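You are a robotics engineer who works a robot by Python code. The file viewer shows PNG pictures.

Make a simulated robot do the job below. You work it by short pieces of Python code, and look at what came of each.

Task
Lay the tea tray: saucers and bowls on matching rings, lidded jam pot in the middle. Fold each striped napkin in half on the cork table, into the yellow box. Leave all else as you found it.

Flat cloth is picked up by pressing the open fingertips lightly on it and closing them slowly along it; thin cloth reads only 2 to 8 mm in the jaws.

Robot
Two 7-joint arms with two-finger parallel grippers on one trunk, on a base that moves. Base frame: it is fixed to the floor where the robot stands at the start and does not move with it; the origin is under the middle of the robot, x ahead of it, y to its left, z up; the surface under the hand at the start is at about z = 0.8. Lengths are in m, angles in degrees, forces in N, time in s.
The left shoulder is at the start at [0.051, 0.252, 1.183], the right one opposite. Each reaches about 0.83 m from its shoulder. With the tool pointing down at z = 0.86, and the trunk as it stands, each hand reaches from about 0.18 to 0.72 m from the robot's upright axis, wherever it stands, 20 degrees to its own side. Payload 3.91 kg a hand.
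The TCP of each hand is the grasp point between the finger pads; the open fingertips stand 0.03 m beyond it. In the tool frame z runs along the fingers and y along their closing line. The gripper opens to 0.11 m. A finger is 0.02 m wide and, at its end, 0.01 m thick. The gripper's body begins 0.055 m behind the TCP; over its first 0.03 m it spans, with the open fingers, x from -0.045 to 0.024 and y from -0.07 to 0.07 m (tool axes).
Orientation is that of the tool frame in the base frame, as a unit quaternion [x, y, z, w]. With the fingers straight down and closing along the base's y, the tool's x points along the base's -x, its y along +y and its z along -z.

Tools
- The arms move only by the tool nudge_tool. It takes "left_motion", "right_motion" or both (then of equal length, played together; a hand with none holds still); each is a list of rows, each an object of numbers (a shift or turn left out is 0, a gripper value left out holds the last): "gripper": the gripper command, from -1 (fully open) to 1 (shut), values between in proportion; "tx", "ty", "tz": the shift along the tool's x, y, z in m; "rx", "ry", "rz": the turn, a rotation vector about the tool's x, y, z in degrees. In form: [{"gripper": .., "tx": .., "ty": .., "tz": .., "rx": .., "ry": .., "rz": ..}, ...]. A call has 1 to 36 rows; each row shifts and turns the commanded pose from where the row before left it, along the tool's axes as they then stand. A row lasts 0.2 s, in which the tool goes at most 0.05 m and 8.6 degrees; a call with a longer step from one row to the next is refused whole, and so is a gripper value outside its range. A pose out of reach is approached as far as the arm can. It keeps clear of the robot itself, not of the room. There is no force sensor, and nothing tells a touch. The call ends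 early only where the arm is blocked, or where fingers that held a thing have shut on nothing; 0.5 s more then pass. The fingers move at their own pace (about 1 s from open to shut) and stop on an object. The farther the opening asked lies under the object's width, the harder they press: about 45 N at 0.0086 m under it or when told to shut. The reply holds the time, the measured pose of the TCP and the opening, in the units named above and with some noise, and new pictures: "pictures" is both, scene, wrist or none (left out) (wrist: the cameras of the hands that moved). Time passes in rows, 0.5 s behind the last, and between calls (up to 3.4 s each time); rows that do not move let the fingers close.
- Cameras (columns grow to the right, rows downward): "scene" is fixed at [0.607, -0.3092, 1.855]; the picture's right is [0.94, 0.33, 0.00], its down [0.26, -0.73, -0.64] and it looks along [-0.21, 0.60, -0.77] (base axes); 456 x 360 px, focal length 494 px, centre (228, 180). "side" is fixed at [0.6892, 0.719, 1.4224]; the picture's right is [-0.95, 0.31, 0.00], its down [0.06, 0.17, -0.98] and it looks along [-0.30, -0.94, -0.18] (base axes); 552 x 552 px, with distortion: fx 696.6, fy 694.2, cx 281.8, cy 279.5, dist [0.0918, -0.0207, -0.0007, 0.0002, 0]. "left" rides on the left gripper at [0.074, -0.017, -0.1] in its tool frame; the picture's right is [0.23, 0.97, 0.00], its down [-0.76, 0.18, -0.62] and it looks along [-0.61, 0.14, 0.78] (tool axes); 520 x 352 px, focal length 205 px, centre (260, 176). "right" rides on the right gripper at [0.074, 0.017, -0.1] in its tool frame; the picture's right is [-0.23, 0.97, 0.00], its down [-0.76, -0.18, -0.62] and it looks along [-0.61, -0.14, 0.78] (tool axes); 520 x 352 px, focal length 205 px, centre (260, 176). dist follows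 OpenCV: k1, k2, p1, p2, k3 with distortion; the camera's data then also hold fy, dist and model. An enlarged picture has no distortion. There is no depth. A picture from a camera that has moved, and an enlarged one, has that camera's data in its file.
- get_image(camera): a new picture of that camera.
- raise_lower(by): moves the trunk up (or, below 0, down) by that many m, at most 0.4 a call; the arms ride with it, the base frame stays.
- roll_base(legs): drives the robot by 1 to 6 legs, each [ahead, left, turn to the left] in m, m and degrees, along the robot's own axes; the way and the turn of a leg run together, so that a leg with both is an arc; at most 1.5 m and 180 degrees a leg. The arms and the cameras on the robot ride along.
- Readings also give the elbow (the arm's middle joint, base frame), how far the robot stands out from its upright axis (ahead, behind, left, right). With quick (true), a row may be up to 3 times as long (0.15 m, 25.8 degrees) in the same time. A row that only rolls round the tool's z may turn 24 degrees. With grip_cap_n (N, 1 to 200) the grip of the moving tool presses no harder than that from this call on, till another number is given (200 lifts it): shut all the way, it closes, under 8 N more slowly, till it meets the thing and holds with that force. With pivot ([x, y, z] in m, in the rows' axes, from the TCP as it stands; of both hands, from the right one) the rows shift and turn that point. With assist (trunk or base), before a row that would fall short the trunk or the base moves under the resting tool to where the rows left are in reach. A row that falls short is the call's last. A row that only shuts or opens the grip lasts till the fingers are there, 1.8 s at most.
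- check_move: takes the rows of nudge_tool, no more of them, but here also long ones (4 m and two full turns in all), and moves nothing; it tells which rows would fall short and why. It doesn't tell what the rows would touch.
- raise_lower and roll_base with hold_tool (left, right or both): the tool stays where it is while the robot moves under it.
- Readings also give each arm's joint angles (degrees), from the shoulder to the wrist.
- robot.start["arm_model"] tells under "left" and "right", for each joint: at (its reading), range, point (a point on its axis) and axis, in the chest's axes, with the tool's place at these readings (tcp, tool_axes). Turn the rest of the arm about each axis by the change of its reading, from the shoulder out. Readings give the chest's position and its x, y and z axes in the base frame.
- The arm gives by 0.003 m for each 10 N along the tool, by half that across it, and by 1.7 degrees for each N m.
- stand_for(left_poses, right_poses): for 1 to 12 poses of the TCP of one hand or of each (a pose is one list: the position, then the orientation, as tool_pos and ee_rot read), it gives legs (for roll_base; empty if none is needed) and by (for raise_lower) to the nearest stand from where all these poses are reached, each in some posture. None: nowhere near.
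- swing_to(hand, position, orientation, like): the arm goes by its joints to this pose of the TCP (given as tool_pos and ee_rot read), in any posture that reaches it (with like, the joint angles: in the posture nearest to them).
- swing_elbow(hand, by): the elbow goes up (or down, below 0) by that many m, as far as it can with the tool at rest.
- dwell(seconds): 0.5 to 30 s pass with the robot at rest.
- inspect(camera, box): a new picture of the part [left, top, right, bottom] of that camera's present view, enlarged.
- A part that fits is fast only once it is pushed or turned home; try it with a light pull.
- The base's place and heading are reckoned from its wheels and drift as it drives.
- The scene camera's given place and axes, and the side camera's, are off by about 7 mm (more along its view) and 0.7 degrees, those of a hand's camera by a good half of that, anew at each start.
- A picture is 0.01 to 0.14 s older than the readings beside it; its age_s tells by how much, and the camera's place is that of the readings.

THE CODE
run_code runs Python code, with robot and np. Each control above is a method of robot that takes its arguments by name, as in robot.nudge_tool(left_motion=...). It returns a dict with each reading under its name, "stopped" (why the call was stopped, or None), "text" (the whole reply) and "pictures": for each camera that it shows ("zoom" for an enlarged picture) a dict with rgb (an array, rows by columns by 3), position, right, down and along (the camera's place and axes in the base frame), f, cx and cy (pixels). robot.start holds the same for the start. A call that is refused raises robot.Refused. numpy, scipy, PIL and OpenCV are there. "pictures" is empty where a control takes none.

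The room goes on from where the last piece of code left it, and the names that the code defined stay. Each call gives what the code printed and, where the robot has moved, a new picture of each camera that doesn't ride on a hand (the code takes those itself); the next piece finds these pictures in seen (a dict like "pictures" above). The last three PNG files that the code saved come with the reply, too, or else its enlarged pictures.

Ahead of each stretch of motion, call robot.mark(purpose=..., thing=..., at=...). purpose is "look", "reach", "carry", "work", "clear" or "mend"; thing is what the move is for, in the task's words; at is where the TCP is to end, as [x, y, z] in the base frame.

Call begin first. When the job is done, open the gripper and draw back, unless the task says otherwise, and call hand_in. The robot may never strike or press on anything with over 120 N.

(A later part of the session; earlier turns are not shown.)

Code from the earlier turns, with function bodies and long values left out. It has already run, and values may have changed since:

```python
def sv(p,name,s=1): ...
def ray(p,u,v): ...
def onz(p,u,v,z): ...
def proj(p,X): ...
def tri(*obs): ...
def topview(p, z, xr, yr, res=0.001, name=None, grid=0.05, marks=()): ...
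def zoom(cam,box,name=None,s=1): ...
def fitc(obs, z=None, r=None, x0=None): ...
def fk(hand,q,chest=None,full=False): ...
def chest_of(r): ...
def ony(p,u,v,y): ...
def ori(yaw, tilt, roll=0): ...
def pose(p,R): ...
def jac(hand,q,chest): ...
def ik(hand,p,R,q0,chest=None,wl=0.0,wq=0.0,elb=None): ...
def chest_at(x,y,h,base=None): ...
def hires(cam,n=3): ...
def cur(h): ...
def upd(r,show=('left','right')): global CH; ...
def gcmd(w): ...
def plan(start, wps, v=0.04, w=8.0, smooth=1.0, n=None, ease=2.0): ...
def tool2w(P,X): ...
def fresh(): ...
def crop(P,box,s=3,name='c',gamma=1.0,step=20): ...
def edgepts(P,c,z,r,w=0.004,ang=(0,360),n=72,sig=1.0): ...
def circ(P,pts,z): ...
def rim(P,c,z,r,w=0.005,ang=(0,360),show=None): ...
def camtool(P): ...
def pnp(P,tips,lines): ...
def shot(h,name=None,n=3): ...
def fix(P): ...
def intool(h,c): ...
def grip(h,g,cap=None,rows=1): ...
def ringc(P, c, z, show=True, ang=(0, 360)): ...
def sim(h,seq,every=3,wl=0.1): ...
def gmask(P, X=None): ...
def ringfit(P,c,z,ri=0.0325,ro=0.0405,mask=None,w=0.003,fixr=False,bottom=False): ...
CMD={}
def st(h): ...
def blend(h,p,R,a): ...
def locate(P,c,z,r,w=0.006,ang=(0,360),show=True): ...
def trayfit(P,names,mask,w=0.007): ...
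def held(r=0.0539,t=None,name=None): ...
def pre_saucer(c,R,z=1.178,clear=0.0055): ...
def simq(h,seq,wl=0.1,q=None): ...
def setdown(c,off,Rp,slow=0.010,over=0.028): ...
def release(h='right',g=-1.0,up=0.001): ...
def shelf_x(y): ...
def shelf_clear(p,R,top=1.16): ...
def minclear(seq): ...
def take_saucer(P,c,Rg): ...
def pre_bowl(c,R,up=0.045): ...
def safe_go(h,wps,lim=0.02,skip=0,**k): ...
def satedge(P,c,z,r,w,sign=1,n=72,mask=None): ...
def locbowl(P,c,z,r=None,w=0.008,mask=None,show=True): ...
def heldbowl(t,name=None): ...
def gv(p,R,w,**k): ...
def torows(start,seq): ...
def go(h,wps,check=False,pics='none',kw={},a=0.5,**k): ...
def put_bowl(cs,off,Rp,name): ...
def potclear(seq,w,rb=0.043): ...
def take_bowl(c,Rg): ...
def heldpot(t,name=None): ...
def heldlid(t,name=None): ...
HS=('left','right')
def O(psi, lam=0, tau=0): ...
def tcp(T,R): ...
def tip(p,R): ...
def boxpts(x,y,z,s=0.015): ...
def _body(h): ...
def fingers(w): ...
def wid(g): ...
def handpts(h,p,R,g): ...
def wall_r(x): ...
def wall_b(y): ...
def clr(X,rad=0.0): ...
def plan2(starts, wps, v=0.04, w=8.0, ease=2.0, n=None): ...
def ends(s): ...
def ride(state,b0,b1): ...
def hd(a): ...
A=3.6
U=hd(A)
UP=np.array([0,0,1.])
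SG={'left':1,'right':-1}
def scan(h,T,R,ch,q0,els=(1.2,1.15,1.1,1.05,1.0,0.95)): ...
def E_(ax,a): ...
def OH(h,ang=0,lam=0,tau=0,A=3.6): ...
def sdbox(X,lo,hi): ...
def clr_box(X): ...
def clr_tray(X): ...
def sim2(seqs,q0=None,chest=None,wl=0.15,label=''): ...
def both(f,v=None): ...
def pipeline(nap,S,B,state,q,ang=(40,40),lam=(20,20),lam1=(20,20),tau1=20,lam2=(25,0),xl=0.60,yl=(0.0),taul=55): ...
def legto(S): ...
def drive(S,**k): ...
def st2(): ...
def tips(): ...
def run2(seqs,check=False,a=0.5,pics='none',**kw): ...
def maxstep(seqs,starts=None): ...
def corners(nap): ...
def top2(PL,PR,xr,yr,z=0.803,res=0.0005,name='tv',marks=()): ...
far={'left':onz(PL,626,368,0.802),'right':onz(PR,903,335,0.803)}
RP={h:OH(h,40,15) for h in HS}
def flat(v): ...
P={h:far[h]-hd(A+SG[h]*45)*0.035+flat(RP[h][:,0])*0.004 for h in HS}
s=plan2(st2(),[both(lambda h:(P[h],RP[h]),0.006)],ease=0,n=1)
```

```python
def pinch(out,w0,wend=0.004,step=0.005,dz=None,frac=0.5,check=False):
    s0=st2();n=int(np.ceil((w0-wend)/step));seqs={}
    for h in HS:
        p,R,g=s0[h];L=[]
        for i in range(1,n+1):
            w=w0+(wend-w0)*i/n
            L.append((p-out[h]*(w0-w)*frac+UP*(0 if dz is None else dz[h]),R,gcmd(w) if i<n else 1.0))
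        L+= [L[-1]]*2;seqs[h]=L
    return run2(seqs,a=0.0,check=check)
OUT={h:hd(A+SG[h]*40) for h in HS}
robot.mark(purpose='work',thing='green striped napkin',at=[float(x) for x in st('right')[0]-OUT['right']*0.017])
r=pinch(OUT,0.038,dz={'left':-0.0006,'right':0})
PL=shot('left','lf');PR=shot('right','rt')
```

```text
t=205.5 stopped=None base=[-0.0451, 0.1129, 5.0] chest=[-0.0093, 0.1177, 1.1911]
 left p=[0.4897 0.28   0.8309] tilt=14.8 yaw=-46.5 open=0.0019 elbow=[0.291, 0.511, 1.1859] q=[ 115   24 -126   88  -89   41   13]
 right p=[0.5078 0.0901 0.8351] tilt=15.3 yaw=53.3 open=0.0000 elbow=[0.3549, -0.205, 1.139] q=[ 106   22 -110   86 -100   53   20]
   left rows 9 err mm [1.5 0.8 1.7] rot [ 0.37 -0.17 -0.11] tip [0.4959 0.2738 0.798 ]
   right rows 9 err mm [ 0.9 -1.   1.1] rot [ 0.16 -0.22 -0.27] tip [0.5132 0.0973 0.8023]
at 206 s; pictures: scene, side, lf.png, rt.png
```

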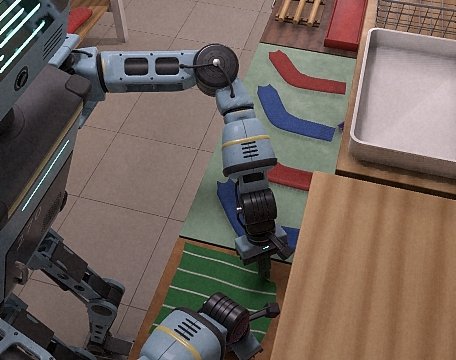

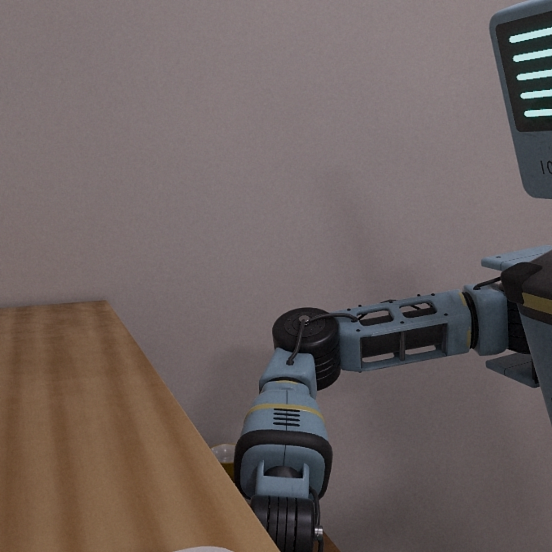

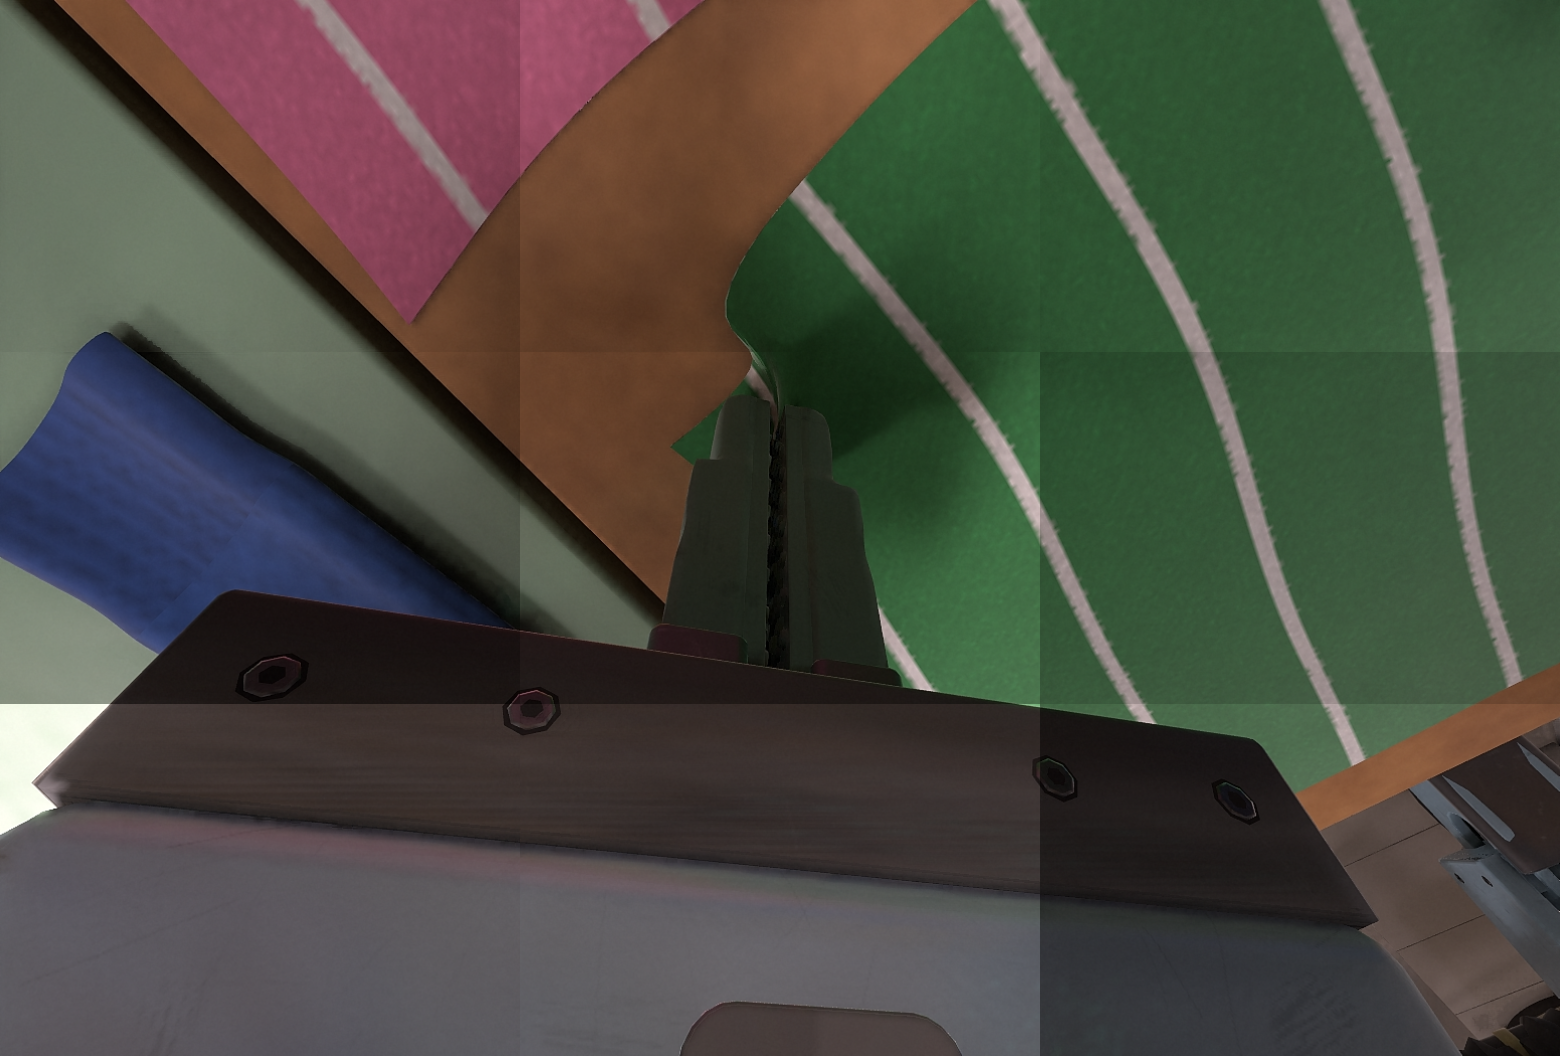

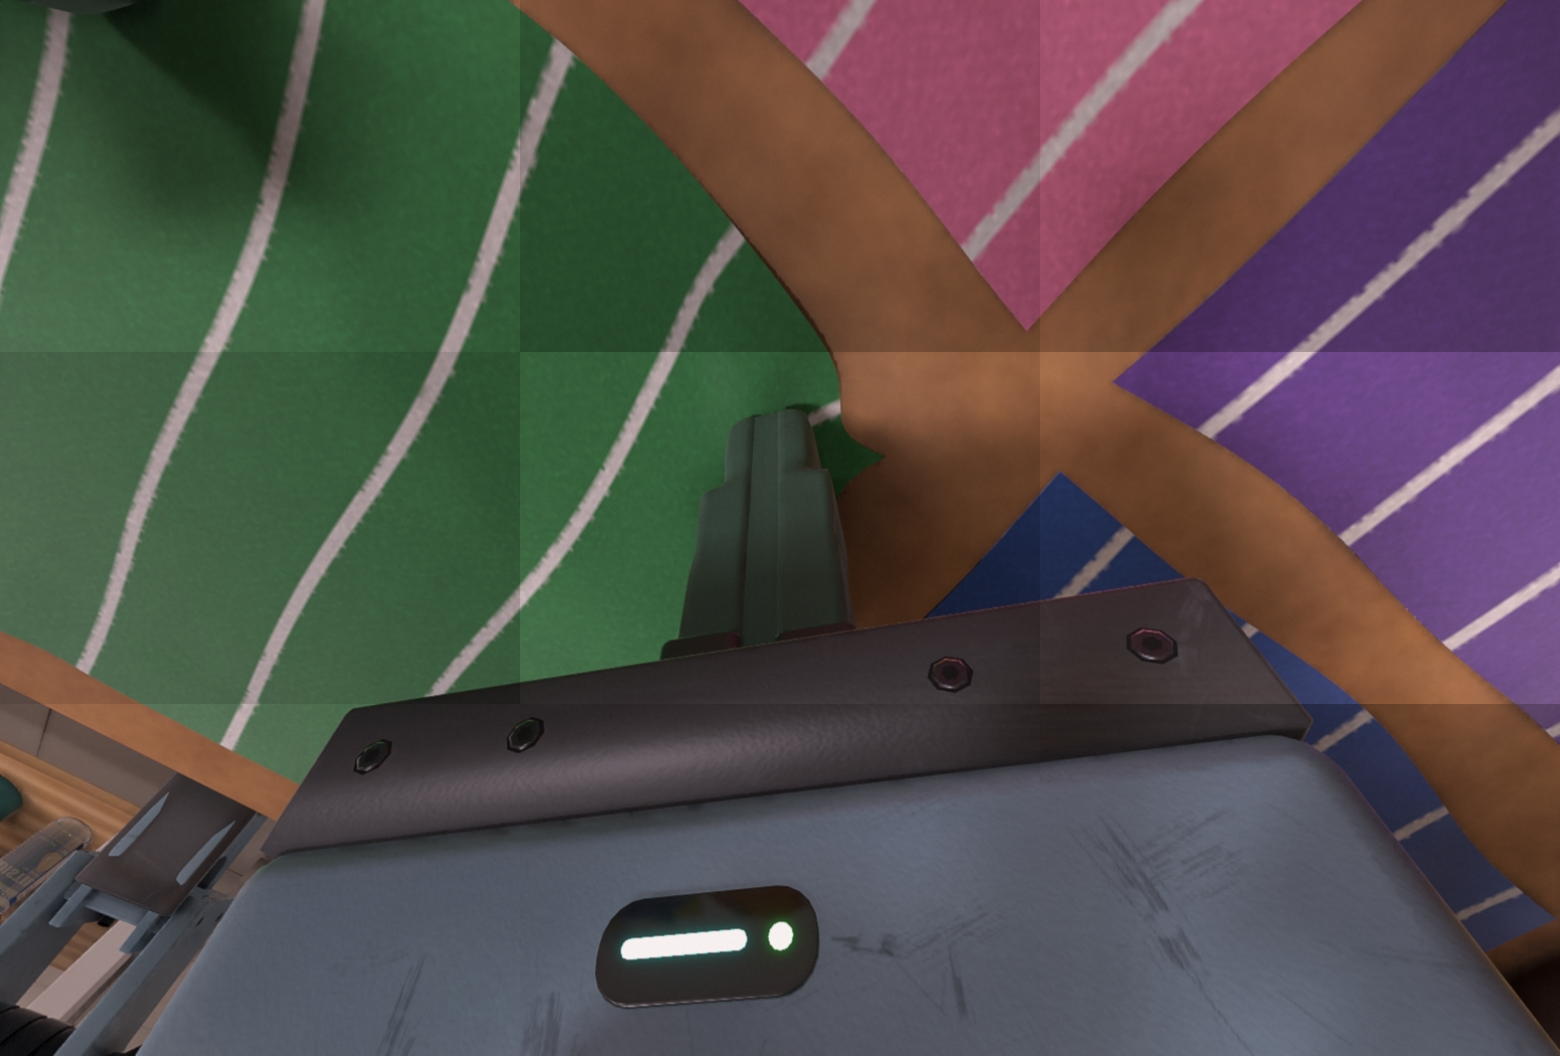

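```python
zoom('right',[200,70,330,190],'z1',2);zoom('scene',[140,235,300,360],'z2',2)
top2(PL,PR,(0.25,0.62),(0.0,0.36),z=0.801,marks=[far['left'][:2],far['right'][:2],tips()['left'][:2],tips()['right'][:2]])
```

```text
at 206 s; pictures: z1.png, z2.png, tv.png
```

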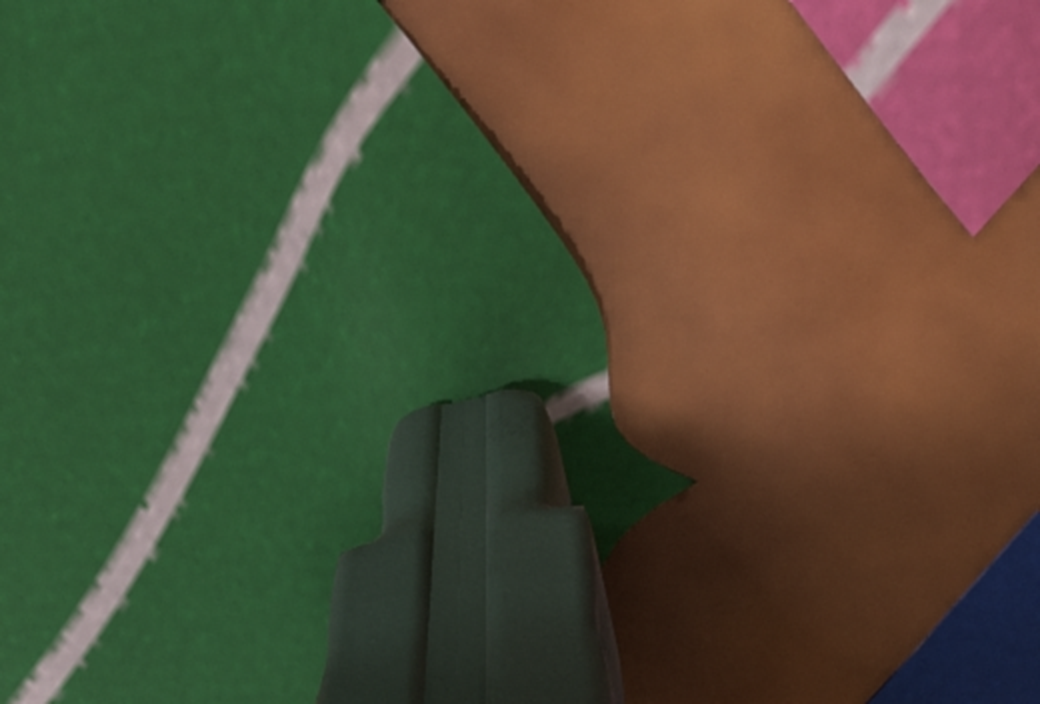

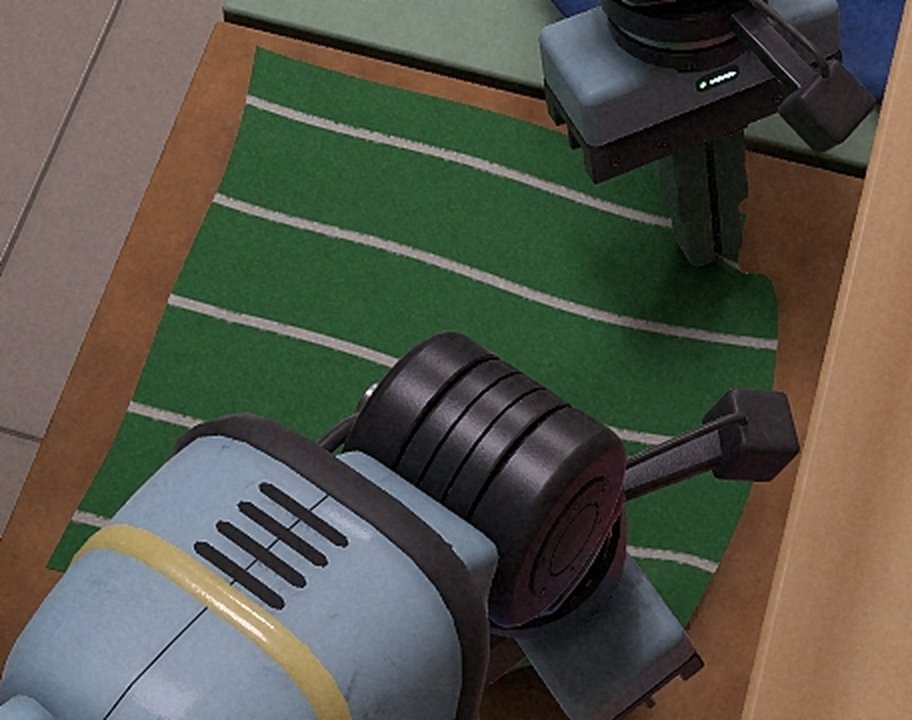

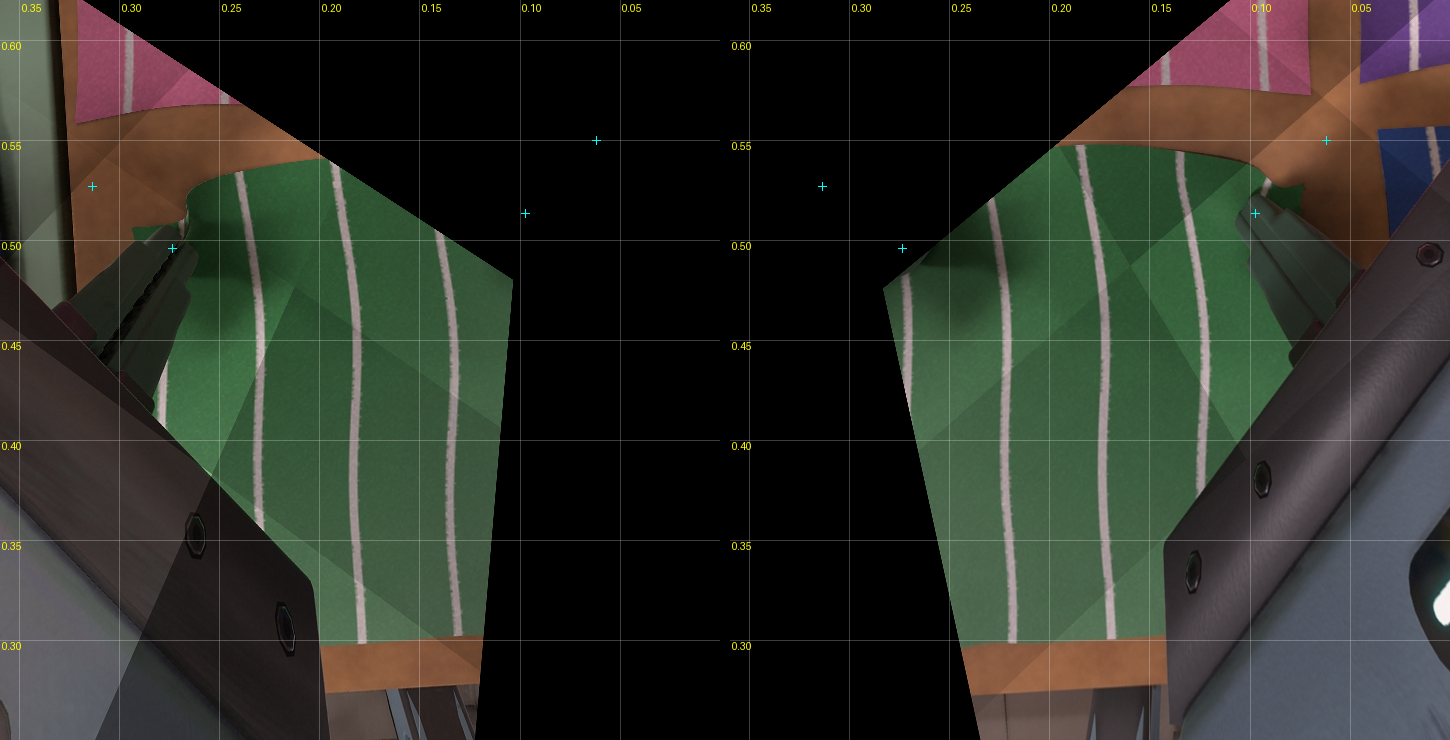

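```python
robot.mark(purpose='mend',thing='green striped napkin',at=[0.515,0.07,0.85])
t0=tip(*st('right')[:2]);g0=gcmd(0.038)
s=plan2(st2(),[(None,(t0+UP*0.009,None,None),0.01),(None,(np.array([0.515,0.08,0.818]),OH('right',0,10),g0))])
q=sim2(s);r=run2(s,a=0.0)
PR=shot('right','rt')
topview(PR,0.801,(0.4,0.62),(-0.02,0.25),0.0003,'tv',grid=0.02,marks=[far['right'][:2],tips()['right'][:2]])
```

```text
l n=8 err 0.000 step 2 lim q3:23 d 0.50-0.50 hand[sh,wr,wb,box,tray][ 92 779 296 476 456] arm[sh,wr][104 828] end[ 105   29 -110   88  -99   52   12]
 r n=8 err 0.000 step 10 lim q3:38 d 0.51-0.54 hand[sh,wr,wb,box,tray][ 46 545 288 261 231] arm[sh,wr][ 54 301] end[ 102   23 -100   78  -90   66  -34]
      hand-hand 0.065 hand-arm 0.123
t=207.4 stopped=None base=[-0.0451, 0.1129, 5.0] chest=[-0.0092, 0.1179, 1.1911]
 left p=[0.4897 0.28   0.8309] tilt=14.8 yaw=-46.5 open=0.0019 elbow=[0.291, 0.511, 1.1859] q=[ 115   24 -126   88  -89   41   13]
 right p=[0.5161 0.0737 0.8518] tilt=10.1 yaw=93.8 open=0.0379 elbow=[0.3559, -0.201, 1.1413] q=[ 106   22 -106   77  -86   62  -34]
   left rows 8 err mm [1.5 0.8 1.7] rot [ 0.37 -0.17 -0.11] tip [0.4959 0.2738 0.798 ]
   right rows 8 err mm [ 0.7 -0.4  0.3] rot [0.06 0.32 0.17] tip [0.5155 0.0796 0.8183]
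at 207 s; pictures: scene, side, rt.png, tv.png
```

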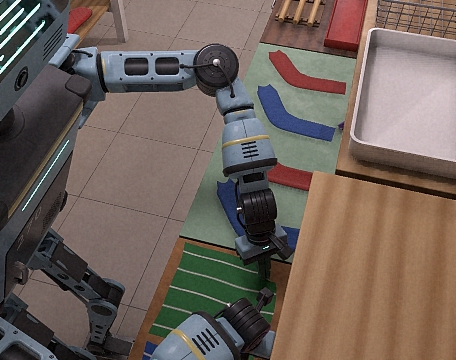

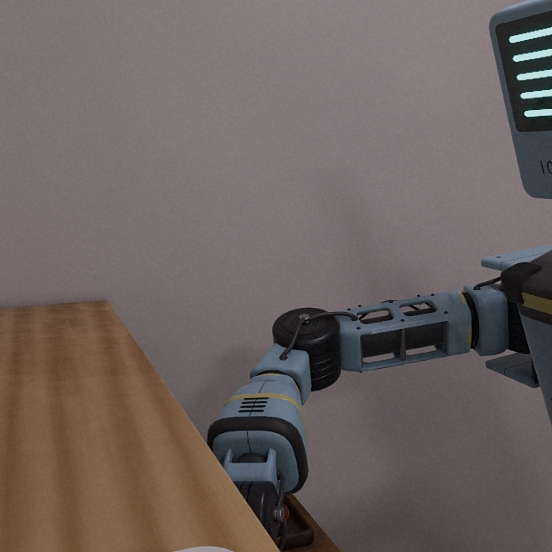

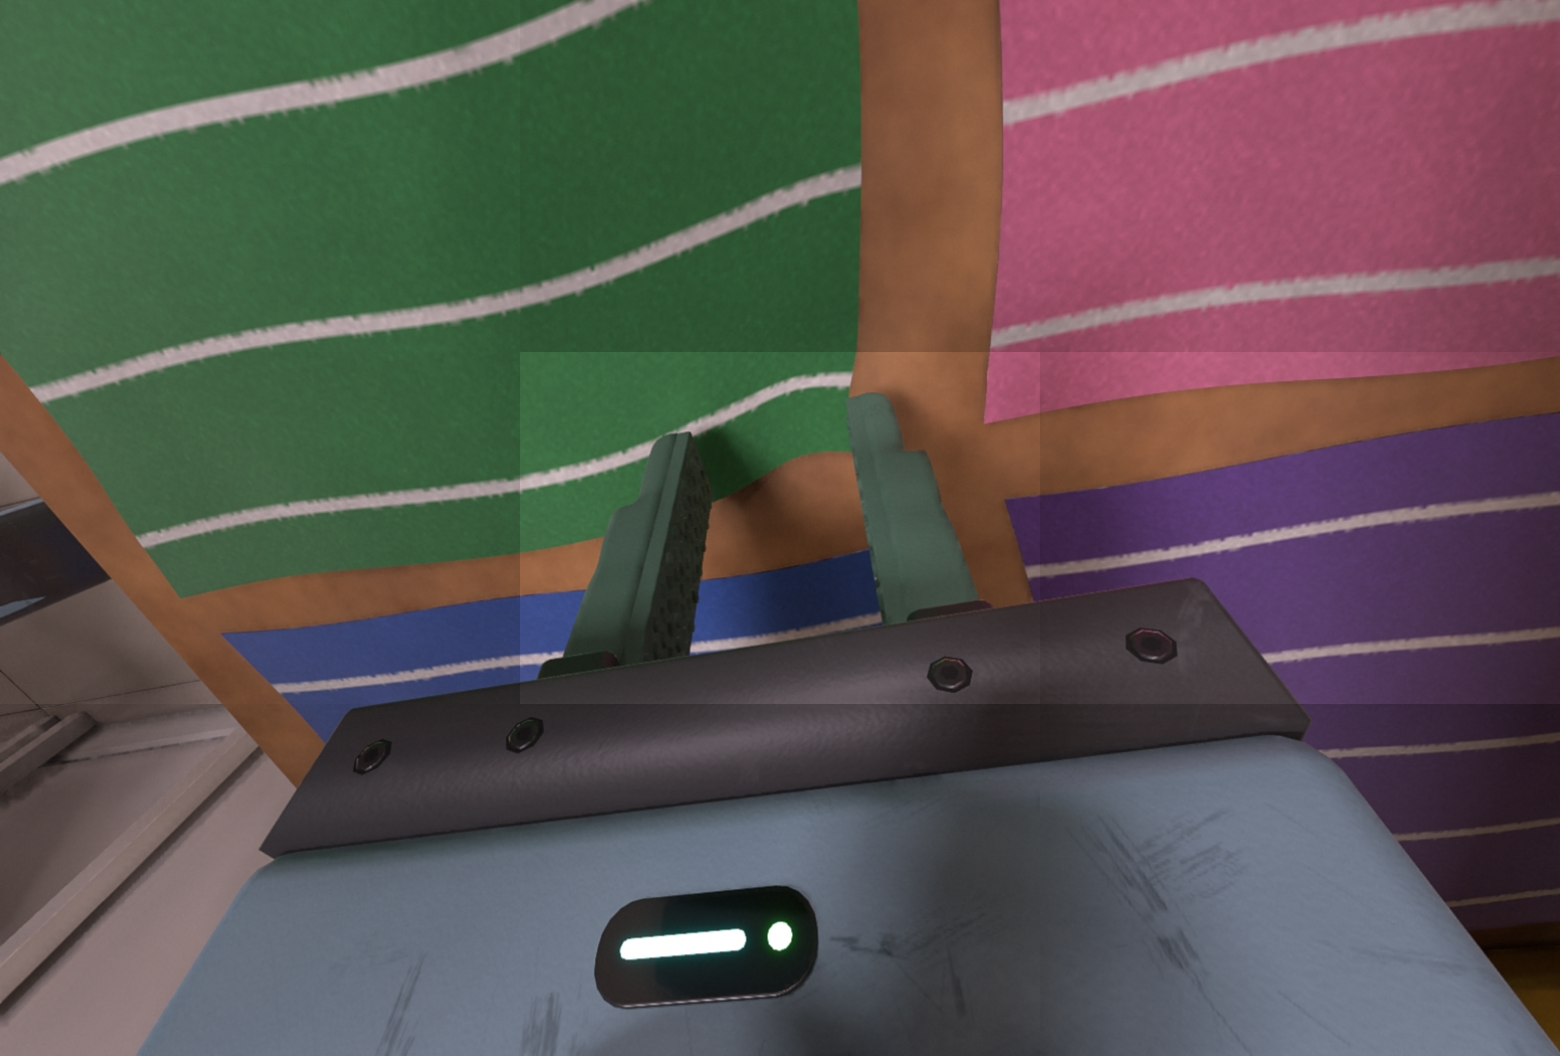

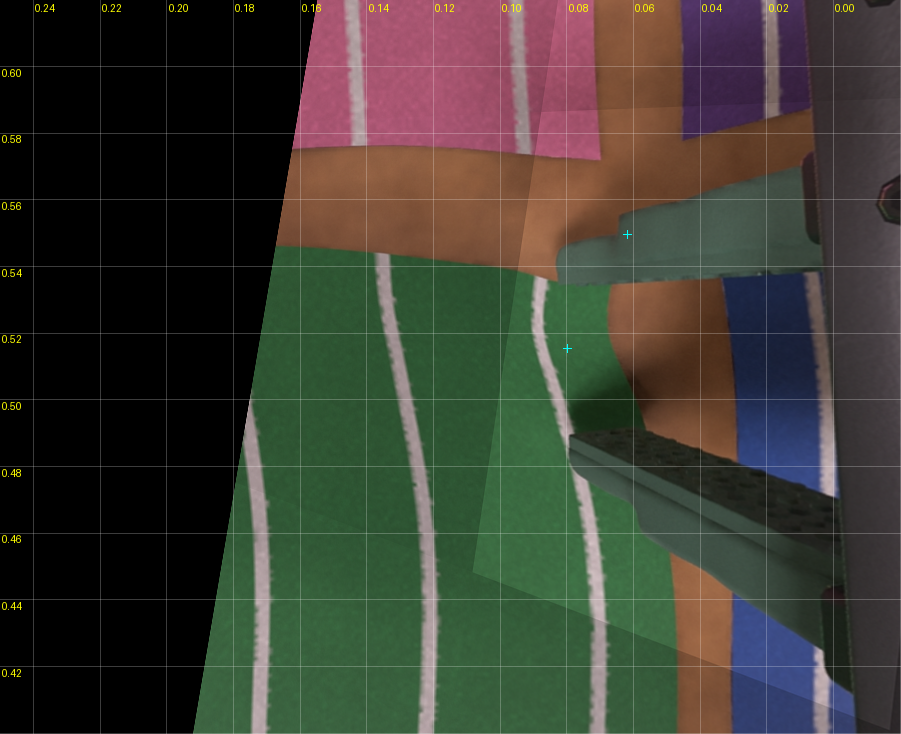

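```python
def pinch(out,w0,wend=0.004,step=0.005,dz=None,frac=0.35,check=False,hands=HS):
    s0=st2();n=int(np.ceil((w0-wend)/step));seqs={}
    for h in HS:
        p,R,g=s0[h];L=[]
        for i in range(1,n+1):
            w=w0+(wend-w0)*i/n
            L.append((p-out[h]*(w0-w)*frac+UP*(0 if dz is None else dz[h]),R,gcmd(w) if i<n else 1.0) if h in hands else (p,R,g))
        L+=[L[-1]]*1;seqs[h]=L
    return run2(seqs,a=0.0,check=check)
Pr=np.array([0.5075,0.085,0.7995])
s=plan2(st2(),[(None,(Pr+UP*0.008,None,None),0.015),(None,(Pr,None,None),0.006)],ease=1)
r=run2(s,a=0.0)
ez=cur('right')[0][2]-CMD['right'][0][2];print('ez',ez)
if 0.0015<ez<0.005:
    r=pinch({'left':U,'right':U},0.038,hands=('right',))
PR=shot('right','rt')
```

```text
t=208.3 stopped=None base=[-0.0451, 0.1128, 5.0] chest=[-0.0094, 0.1178, 1.1914]
 left p=[0.4896 0.2799 0.831 ] tilt=14.8 yaw=-46.5 open=0.0019 elbow=[0.291, 0.511, 1.1859] q=[ 115   24 -126   88  -89   41   13]
 right p=[0.5084 0.0786 0.8348] tilt=10.2 yaw=93.6 open=0.0379 elbow=[0.3552, -0.197, 1.132] q=[ 104   21 -107   78  -87   61  -33]
   left rows 4 err mm [1.4 0.7 1.8] rot [ 0.37 -0.17 -0.11] tip [0.4958 0.2737 0.7981]
   right rows 4 err mm [ 0.5 -0.5  1.8] rot [0.14 0.26 0.  ] tip [0.5079 0.0846 0.8013]
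ez 0.0018165363975849447
t=210.5 stopped=None base=[-0.0451, 0.1129, 5.0] chest=[-0.0087, 0.1178, 1.1905]
 left p=[0.4897 0.2799 0.831 ] tilt=14.8 yaw=-46.5 open=0.0019 elbow=[0.291, 0.511, 1.1859] q=[ 116   24 -126   89  -89   41   13]
 right p=[0.4976 0.0782 0.8349] tilt=10.2 yaw=93.4 open=0.0019 elbow=[0.355, -0.2042, 1.1381] q=[ 106   22 -109   82  -88   59  -30]
   left rows 8 err mm [1.5 0.7 1.8] rot [ 0.37 -0.17 -0.11] tip [0.4959 0.2737 0.7981]
   right rows 8 err mm [ 1.6 -0.2  1.9] rot [ 0.24 -0.45 -0.22] tip [0.4975 0.0842 0.8014]
at 211 s; pictures: scene, side, rt.png
```

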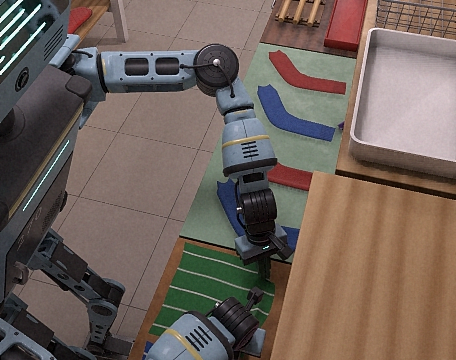

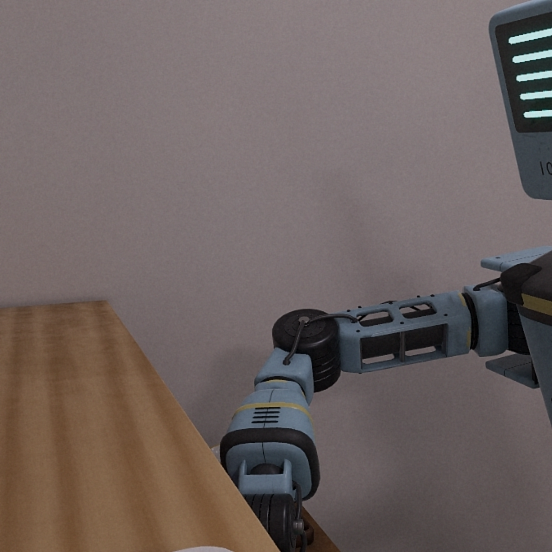

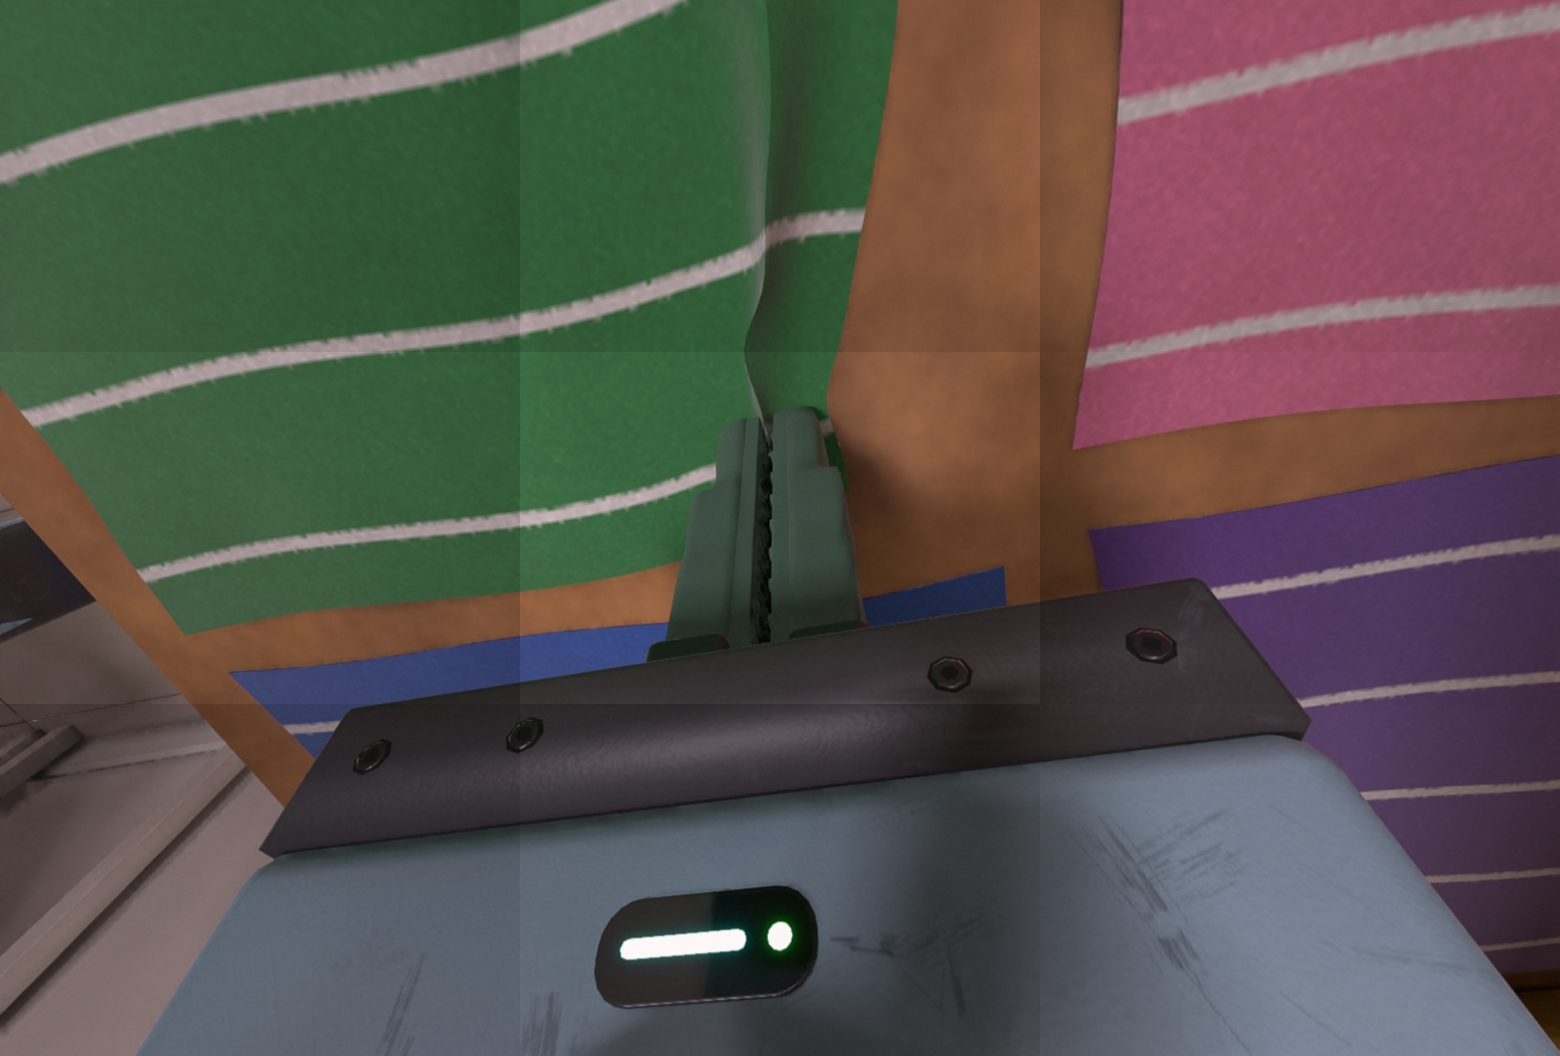

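```python
print(onz(PR,185,635,0.8007),onz(PR,140,577,0.8007),onz(PR,300,543,0.8007))
ZC={'left':0.796,'right':0.8007}
def foldplan(E,o0,o1,H=0.055,v=0.03):
    s0=st2();P={h:tip(*s0[h][:2]) for h in HS};wps=[]
    for t in np.linspace(0,1,9)[1:]:
        f=(1-np.cos(np.pi*t))/2;z=H*np.sin(np.pi*t)
        wps.append(both(lambda h:(P[h]+(E[h]-P[h])*f+UP*z,OH(h,*(np.array(o0[h])+(np.array(o1[h])-o0[h])*t)),None)))
    return plan2(s0,wps,v=v)
E={'left':np.array([0.322,0.262,ZC['left']+0.017]),'right':np.array([0.357,0.073,ZC['right']+0.017])}
s=foldplan(E,{'left':(40,15,0),'right':(0,10,0)},{'left':(0,15,18),'right':(0,12,18)},H=0.048)
q=sim2(s);maxstep(s);run2(s,check=True)
```

```text
[0.2993 0.0481 0.8007] [0.2993 0.0704 0.8007] [0.3552 0.0741 0.8007]
 l n=10 err 0.000 step 7 lim q4:11 d 0.32-0.50 hand[sh,wr,wb,box,tray][ 91 764 298 477 449] arm[sh,wr][100 826] end[ 102   44 -115  132 -139   59    9]
 r n=10 err 0.000 step 8 lim q4:17 d 0.34-0.52 hand[sh,wr,wb,box,tray][ 65 544 308 276 249] arm[sh,wr][ 77 240] end[  98   35 -107  127 -135   69   12]
      hand-hand 0.044 hand-arm 0.117
left max row 0.028 m 6.1 deg; right max row 0.025 m 2.5 deg; 
10 rows: every row is in reach
at 211 s; pictures: scene, side
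```

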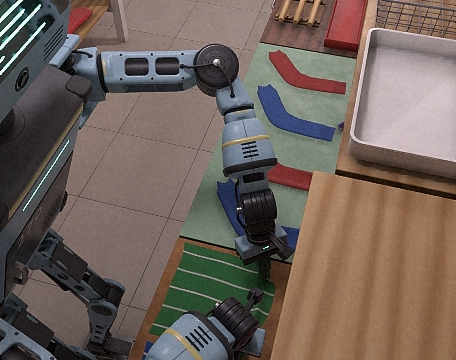

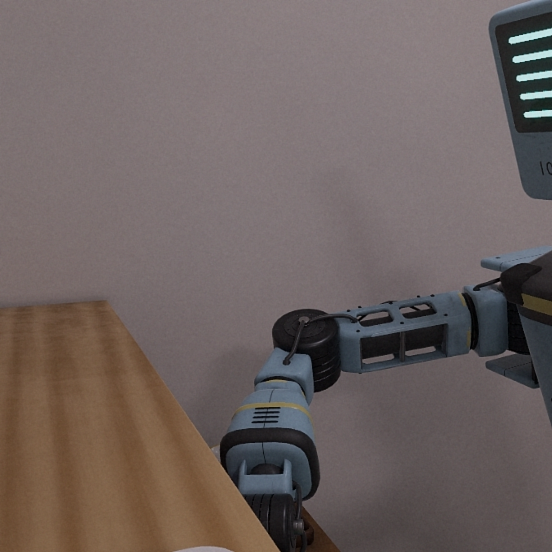

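```python
E['right'][0]=0.355
s=foldplan(E,{'left':(40,15,0),'right':(0,10,0)},{'left':(0,15,18),'right':(0,12,18)},H=0.048,v=0.026)
robot.mark(purpose='work',thing='green striped napkin',at=[float(x) for x in s['right'][-1][0]])
r=run2(s)
PL=shot('left','lf');PR=shot('right','rt');zoom('scene',[130,235,290,360],'z2',2)
```

```text
t=213.2 stopped=None base=[-0.0451, 0.1128, 5.0] chest=[-0.009, 0.1173, 1.1915]
 left p=[0.3112 0.269  0.8454] tilt=23.6 yaw=-86.2 open=0.0019 elbow=[0.236, 0.5919, 1.1559] q=[ 109   41 -124  132 -140   54   16]
 right p=[0.3449 0.066  0.8502] tilt=21.6 yaw=93.8 open=0.0019 elbow=[0.3381, -0.2591, 1.145] q=[ 107   32 -117  127 -135   62   19]
   left rows 11 err mm [-0.1 -1.1  1.2] rot [-0.48 -0.01  0.04] tip [0.3219 0.2606 0.8142]
   right rows 11 err mm [-0.3  0.7  0.9] rot [0.22 0.09 0.23] tip [0.3546 0.0739 0.8186]
at 213 s; pictures: scene, side, lf.png, rt.png, z2.png
```

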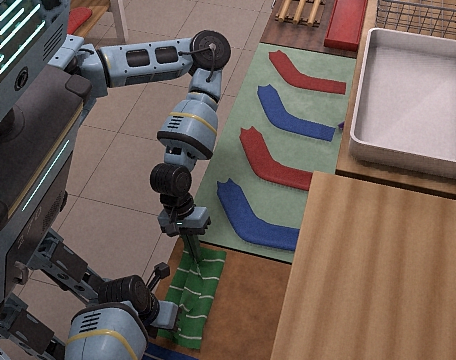

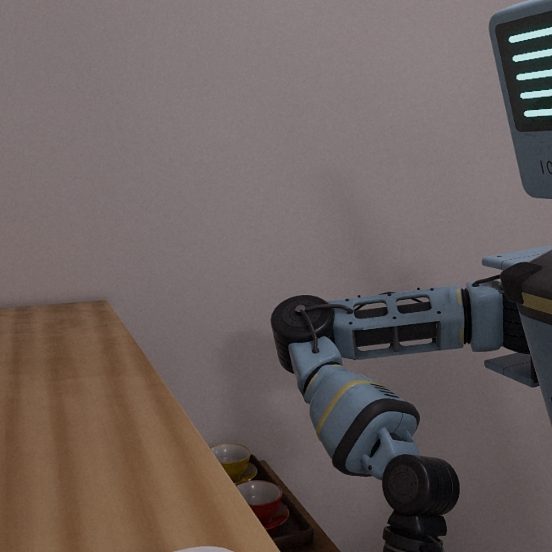

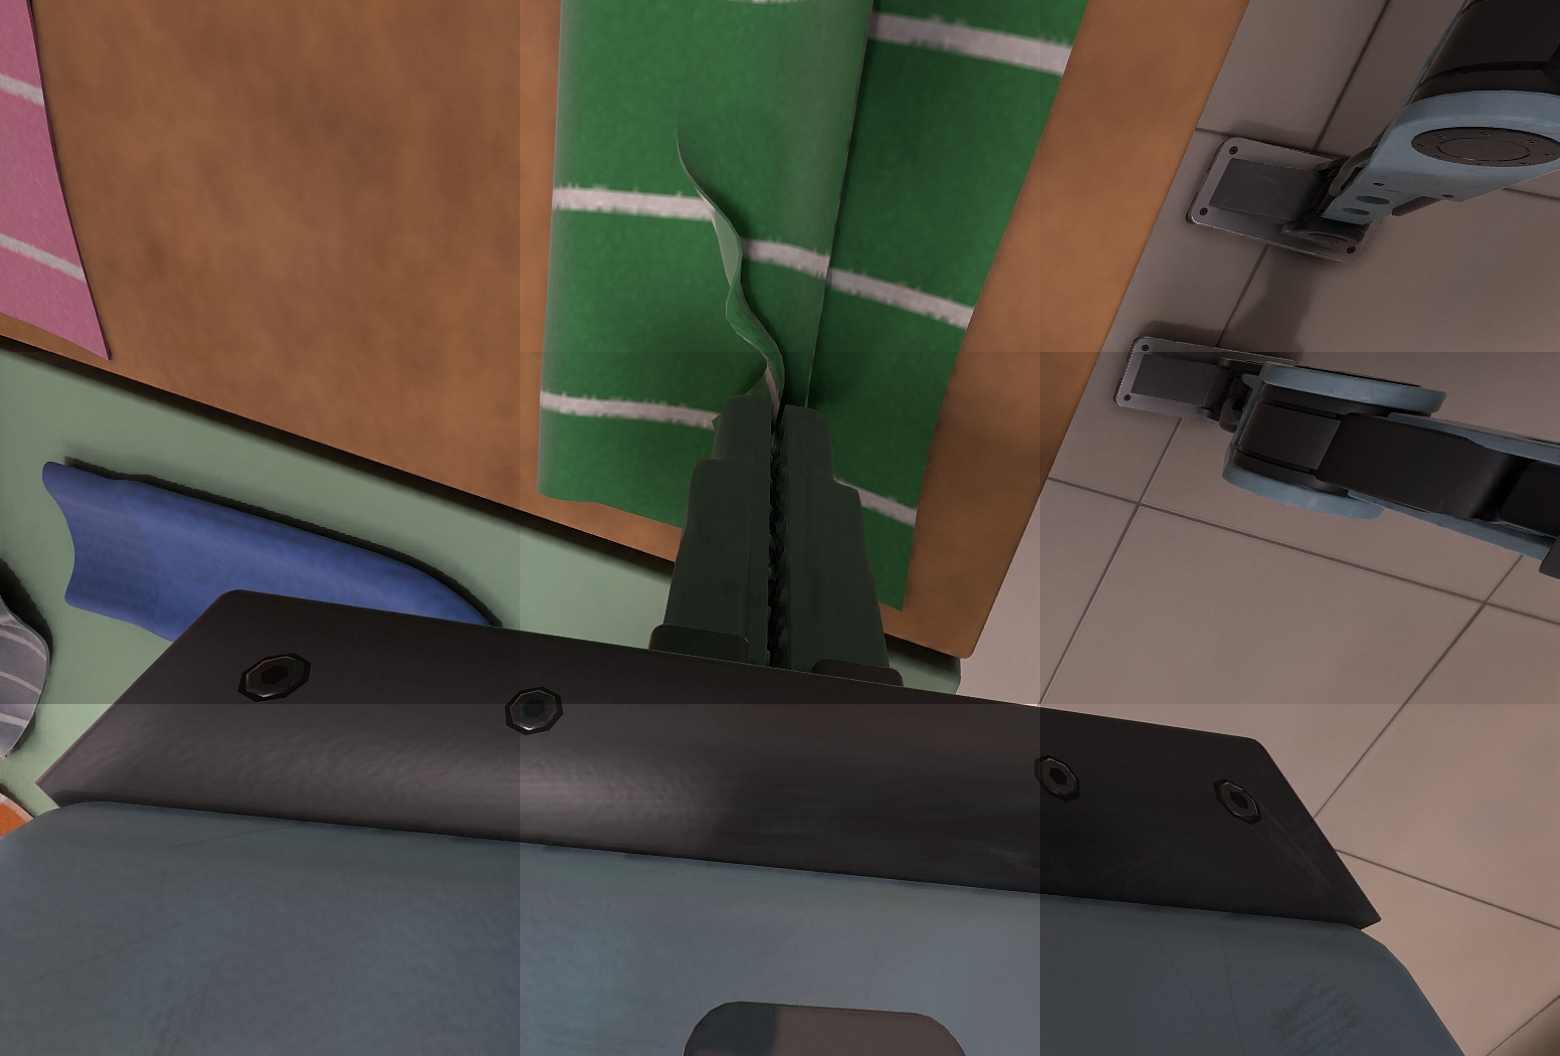

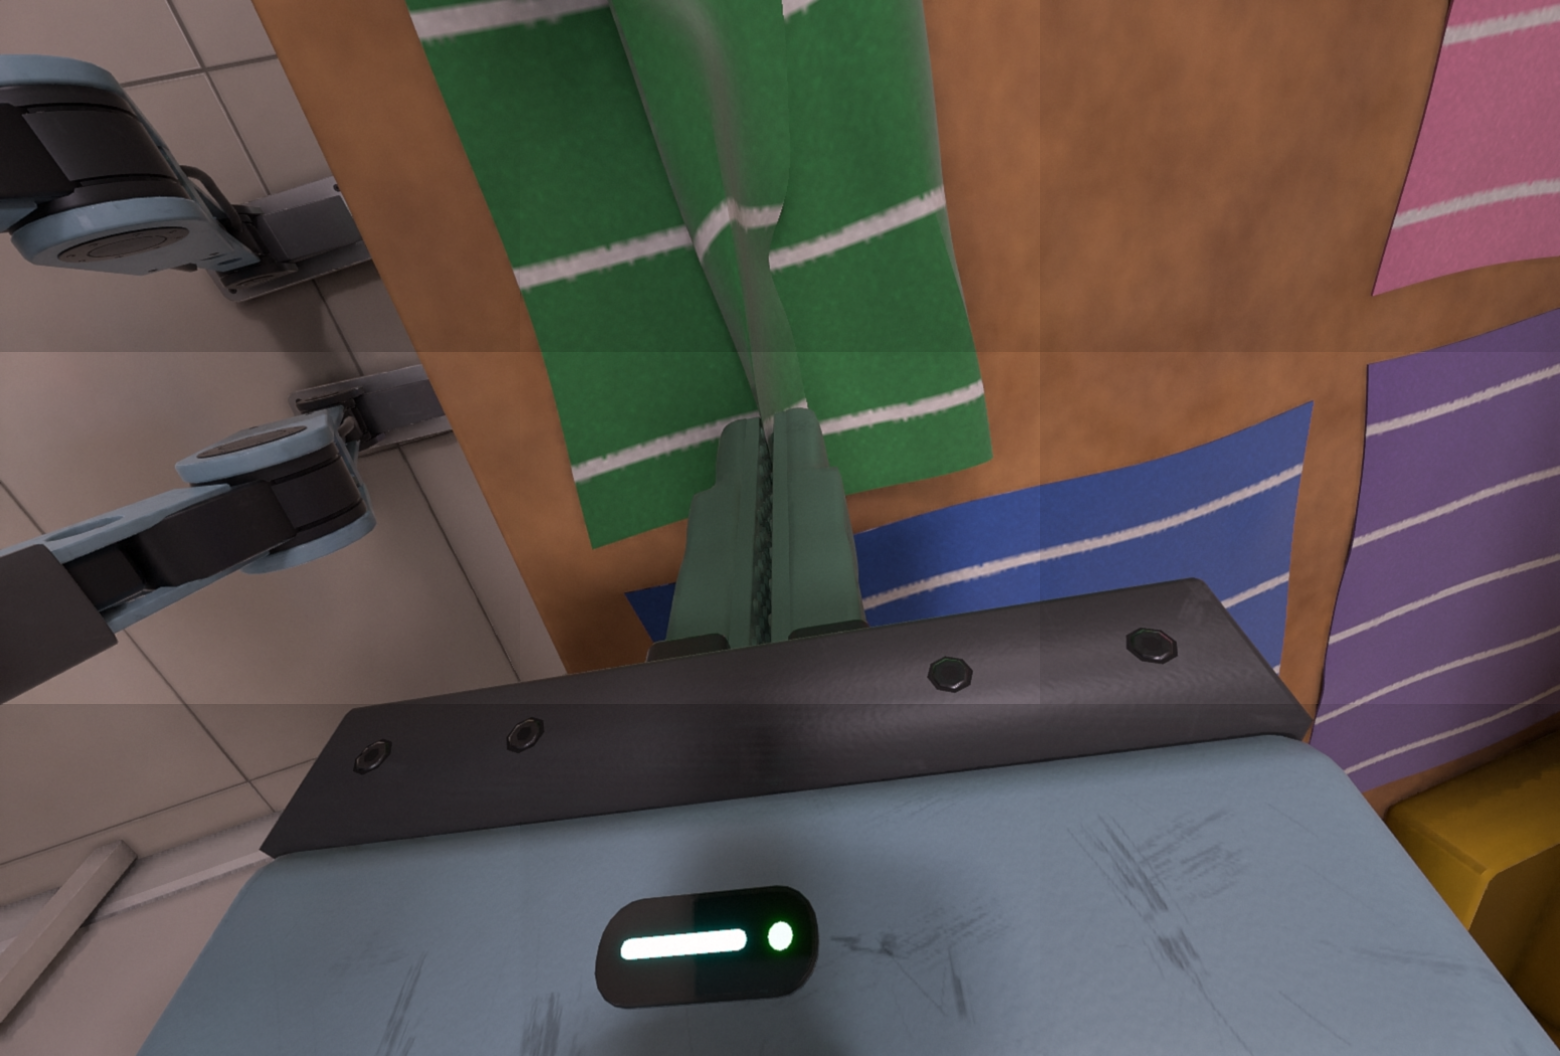

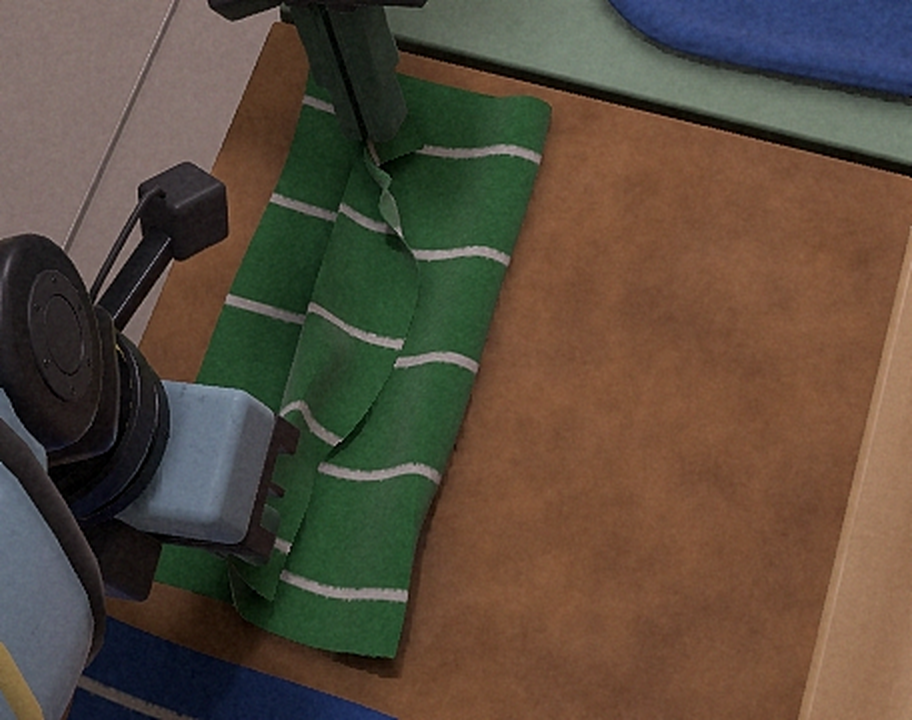

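```python
zoom('right',[230,110,350,190],'z1',2)
s0=st2();T0={h:tip(*s0[h][:2]) for h in HS};LAMS={'left':15,'right':12}
ZB={h:ZC[h]+0.0048+0.0097*np.sin(np.radians(LAMS[h])) for h in HS}
def brushwp(h,d,w): 
    p=T0[h]-U*(d+w/2-0.001);p[2]=ZB[h];return (p,OH(h,0,LAMS[h],2),gcmd(w) if w>0.003 else 1.0)
s=plan2(s0,[both(lambda h:brushwp(h,0,0.002),0.006)],ease=1,w=6)
for h in HS:
    for d,w in((0.003,0.010),(0.008,0.017),(0.014,0.024),(0.02,0.031),(0.026,0.038)):
        p,R,g=brushwp(h,d,w);s[h].append((tcp(p,R),R,g))
q=sim2(s);maxstep(s)
robot.mark(purpose='work',thing='green striped napkin',at=[float(x) for x in s['right'][-1][0]])
r=run2(s,a=0.0)
PL=shot('left','lf');PR=shot('right','rt');zoom('scene',[130,235,290,360],'z2',2)
```

```text
l n=9 err 0.000 step 10 lim q4:13 d 0.32-0.37 hand[sh,wr,wb,box,tray][212 770 474 534 447] arm[sh,wr][220 844] end[  97   45 -108  129 -119   60   -2]
 r n=9 err 0.000 step 8 lim q4:18 d 0.35-0.39 hand[sh,wr,wb,box,tray][189 543 451 344 250] arm[sh,wr][196 240] end[  98   35 -106  124 -117   65    6]
      hand-hand 0.052 hand-arm 0.135
left max row 0.010 m 5.5 deg; right max row 0.010 m 5.5 deg; 
t=215.4 stopped=None base=[-0.0451, 0.1128, 5.0] chest=[-0.0084, 0.1177, 1.19]
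 left p=[0.2764 0.2675 0.8362] tilt=15.0 yaw=-86.2 open=0.0377 elbow=[0.245, 0.584, 1.1712] q=[ 113   39 -126  130 -118   48    8]
 right p=[0.3104 0.0633 0.84  ] tilt=11.9 yaw=93.6 open=0.0379 elbow=[0.3401, -0.2579, 1.1479] q=[ 108   32 -117  124 -115   57   10]
   left rows 9 err mm [0.1 0.3 0.1] rot [ 0.14 -0.27  0.22] tip [0.2783 0.2589 0.8034]
   right rows 9 err mm [ 0.2 -0.2 -0.8] rot [-0.21  0.15 -0.05] tip [0.311  0.0703 0.8067]
at 215 s; pictures: scene, side, lf.png, rt.png, z2.png
```

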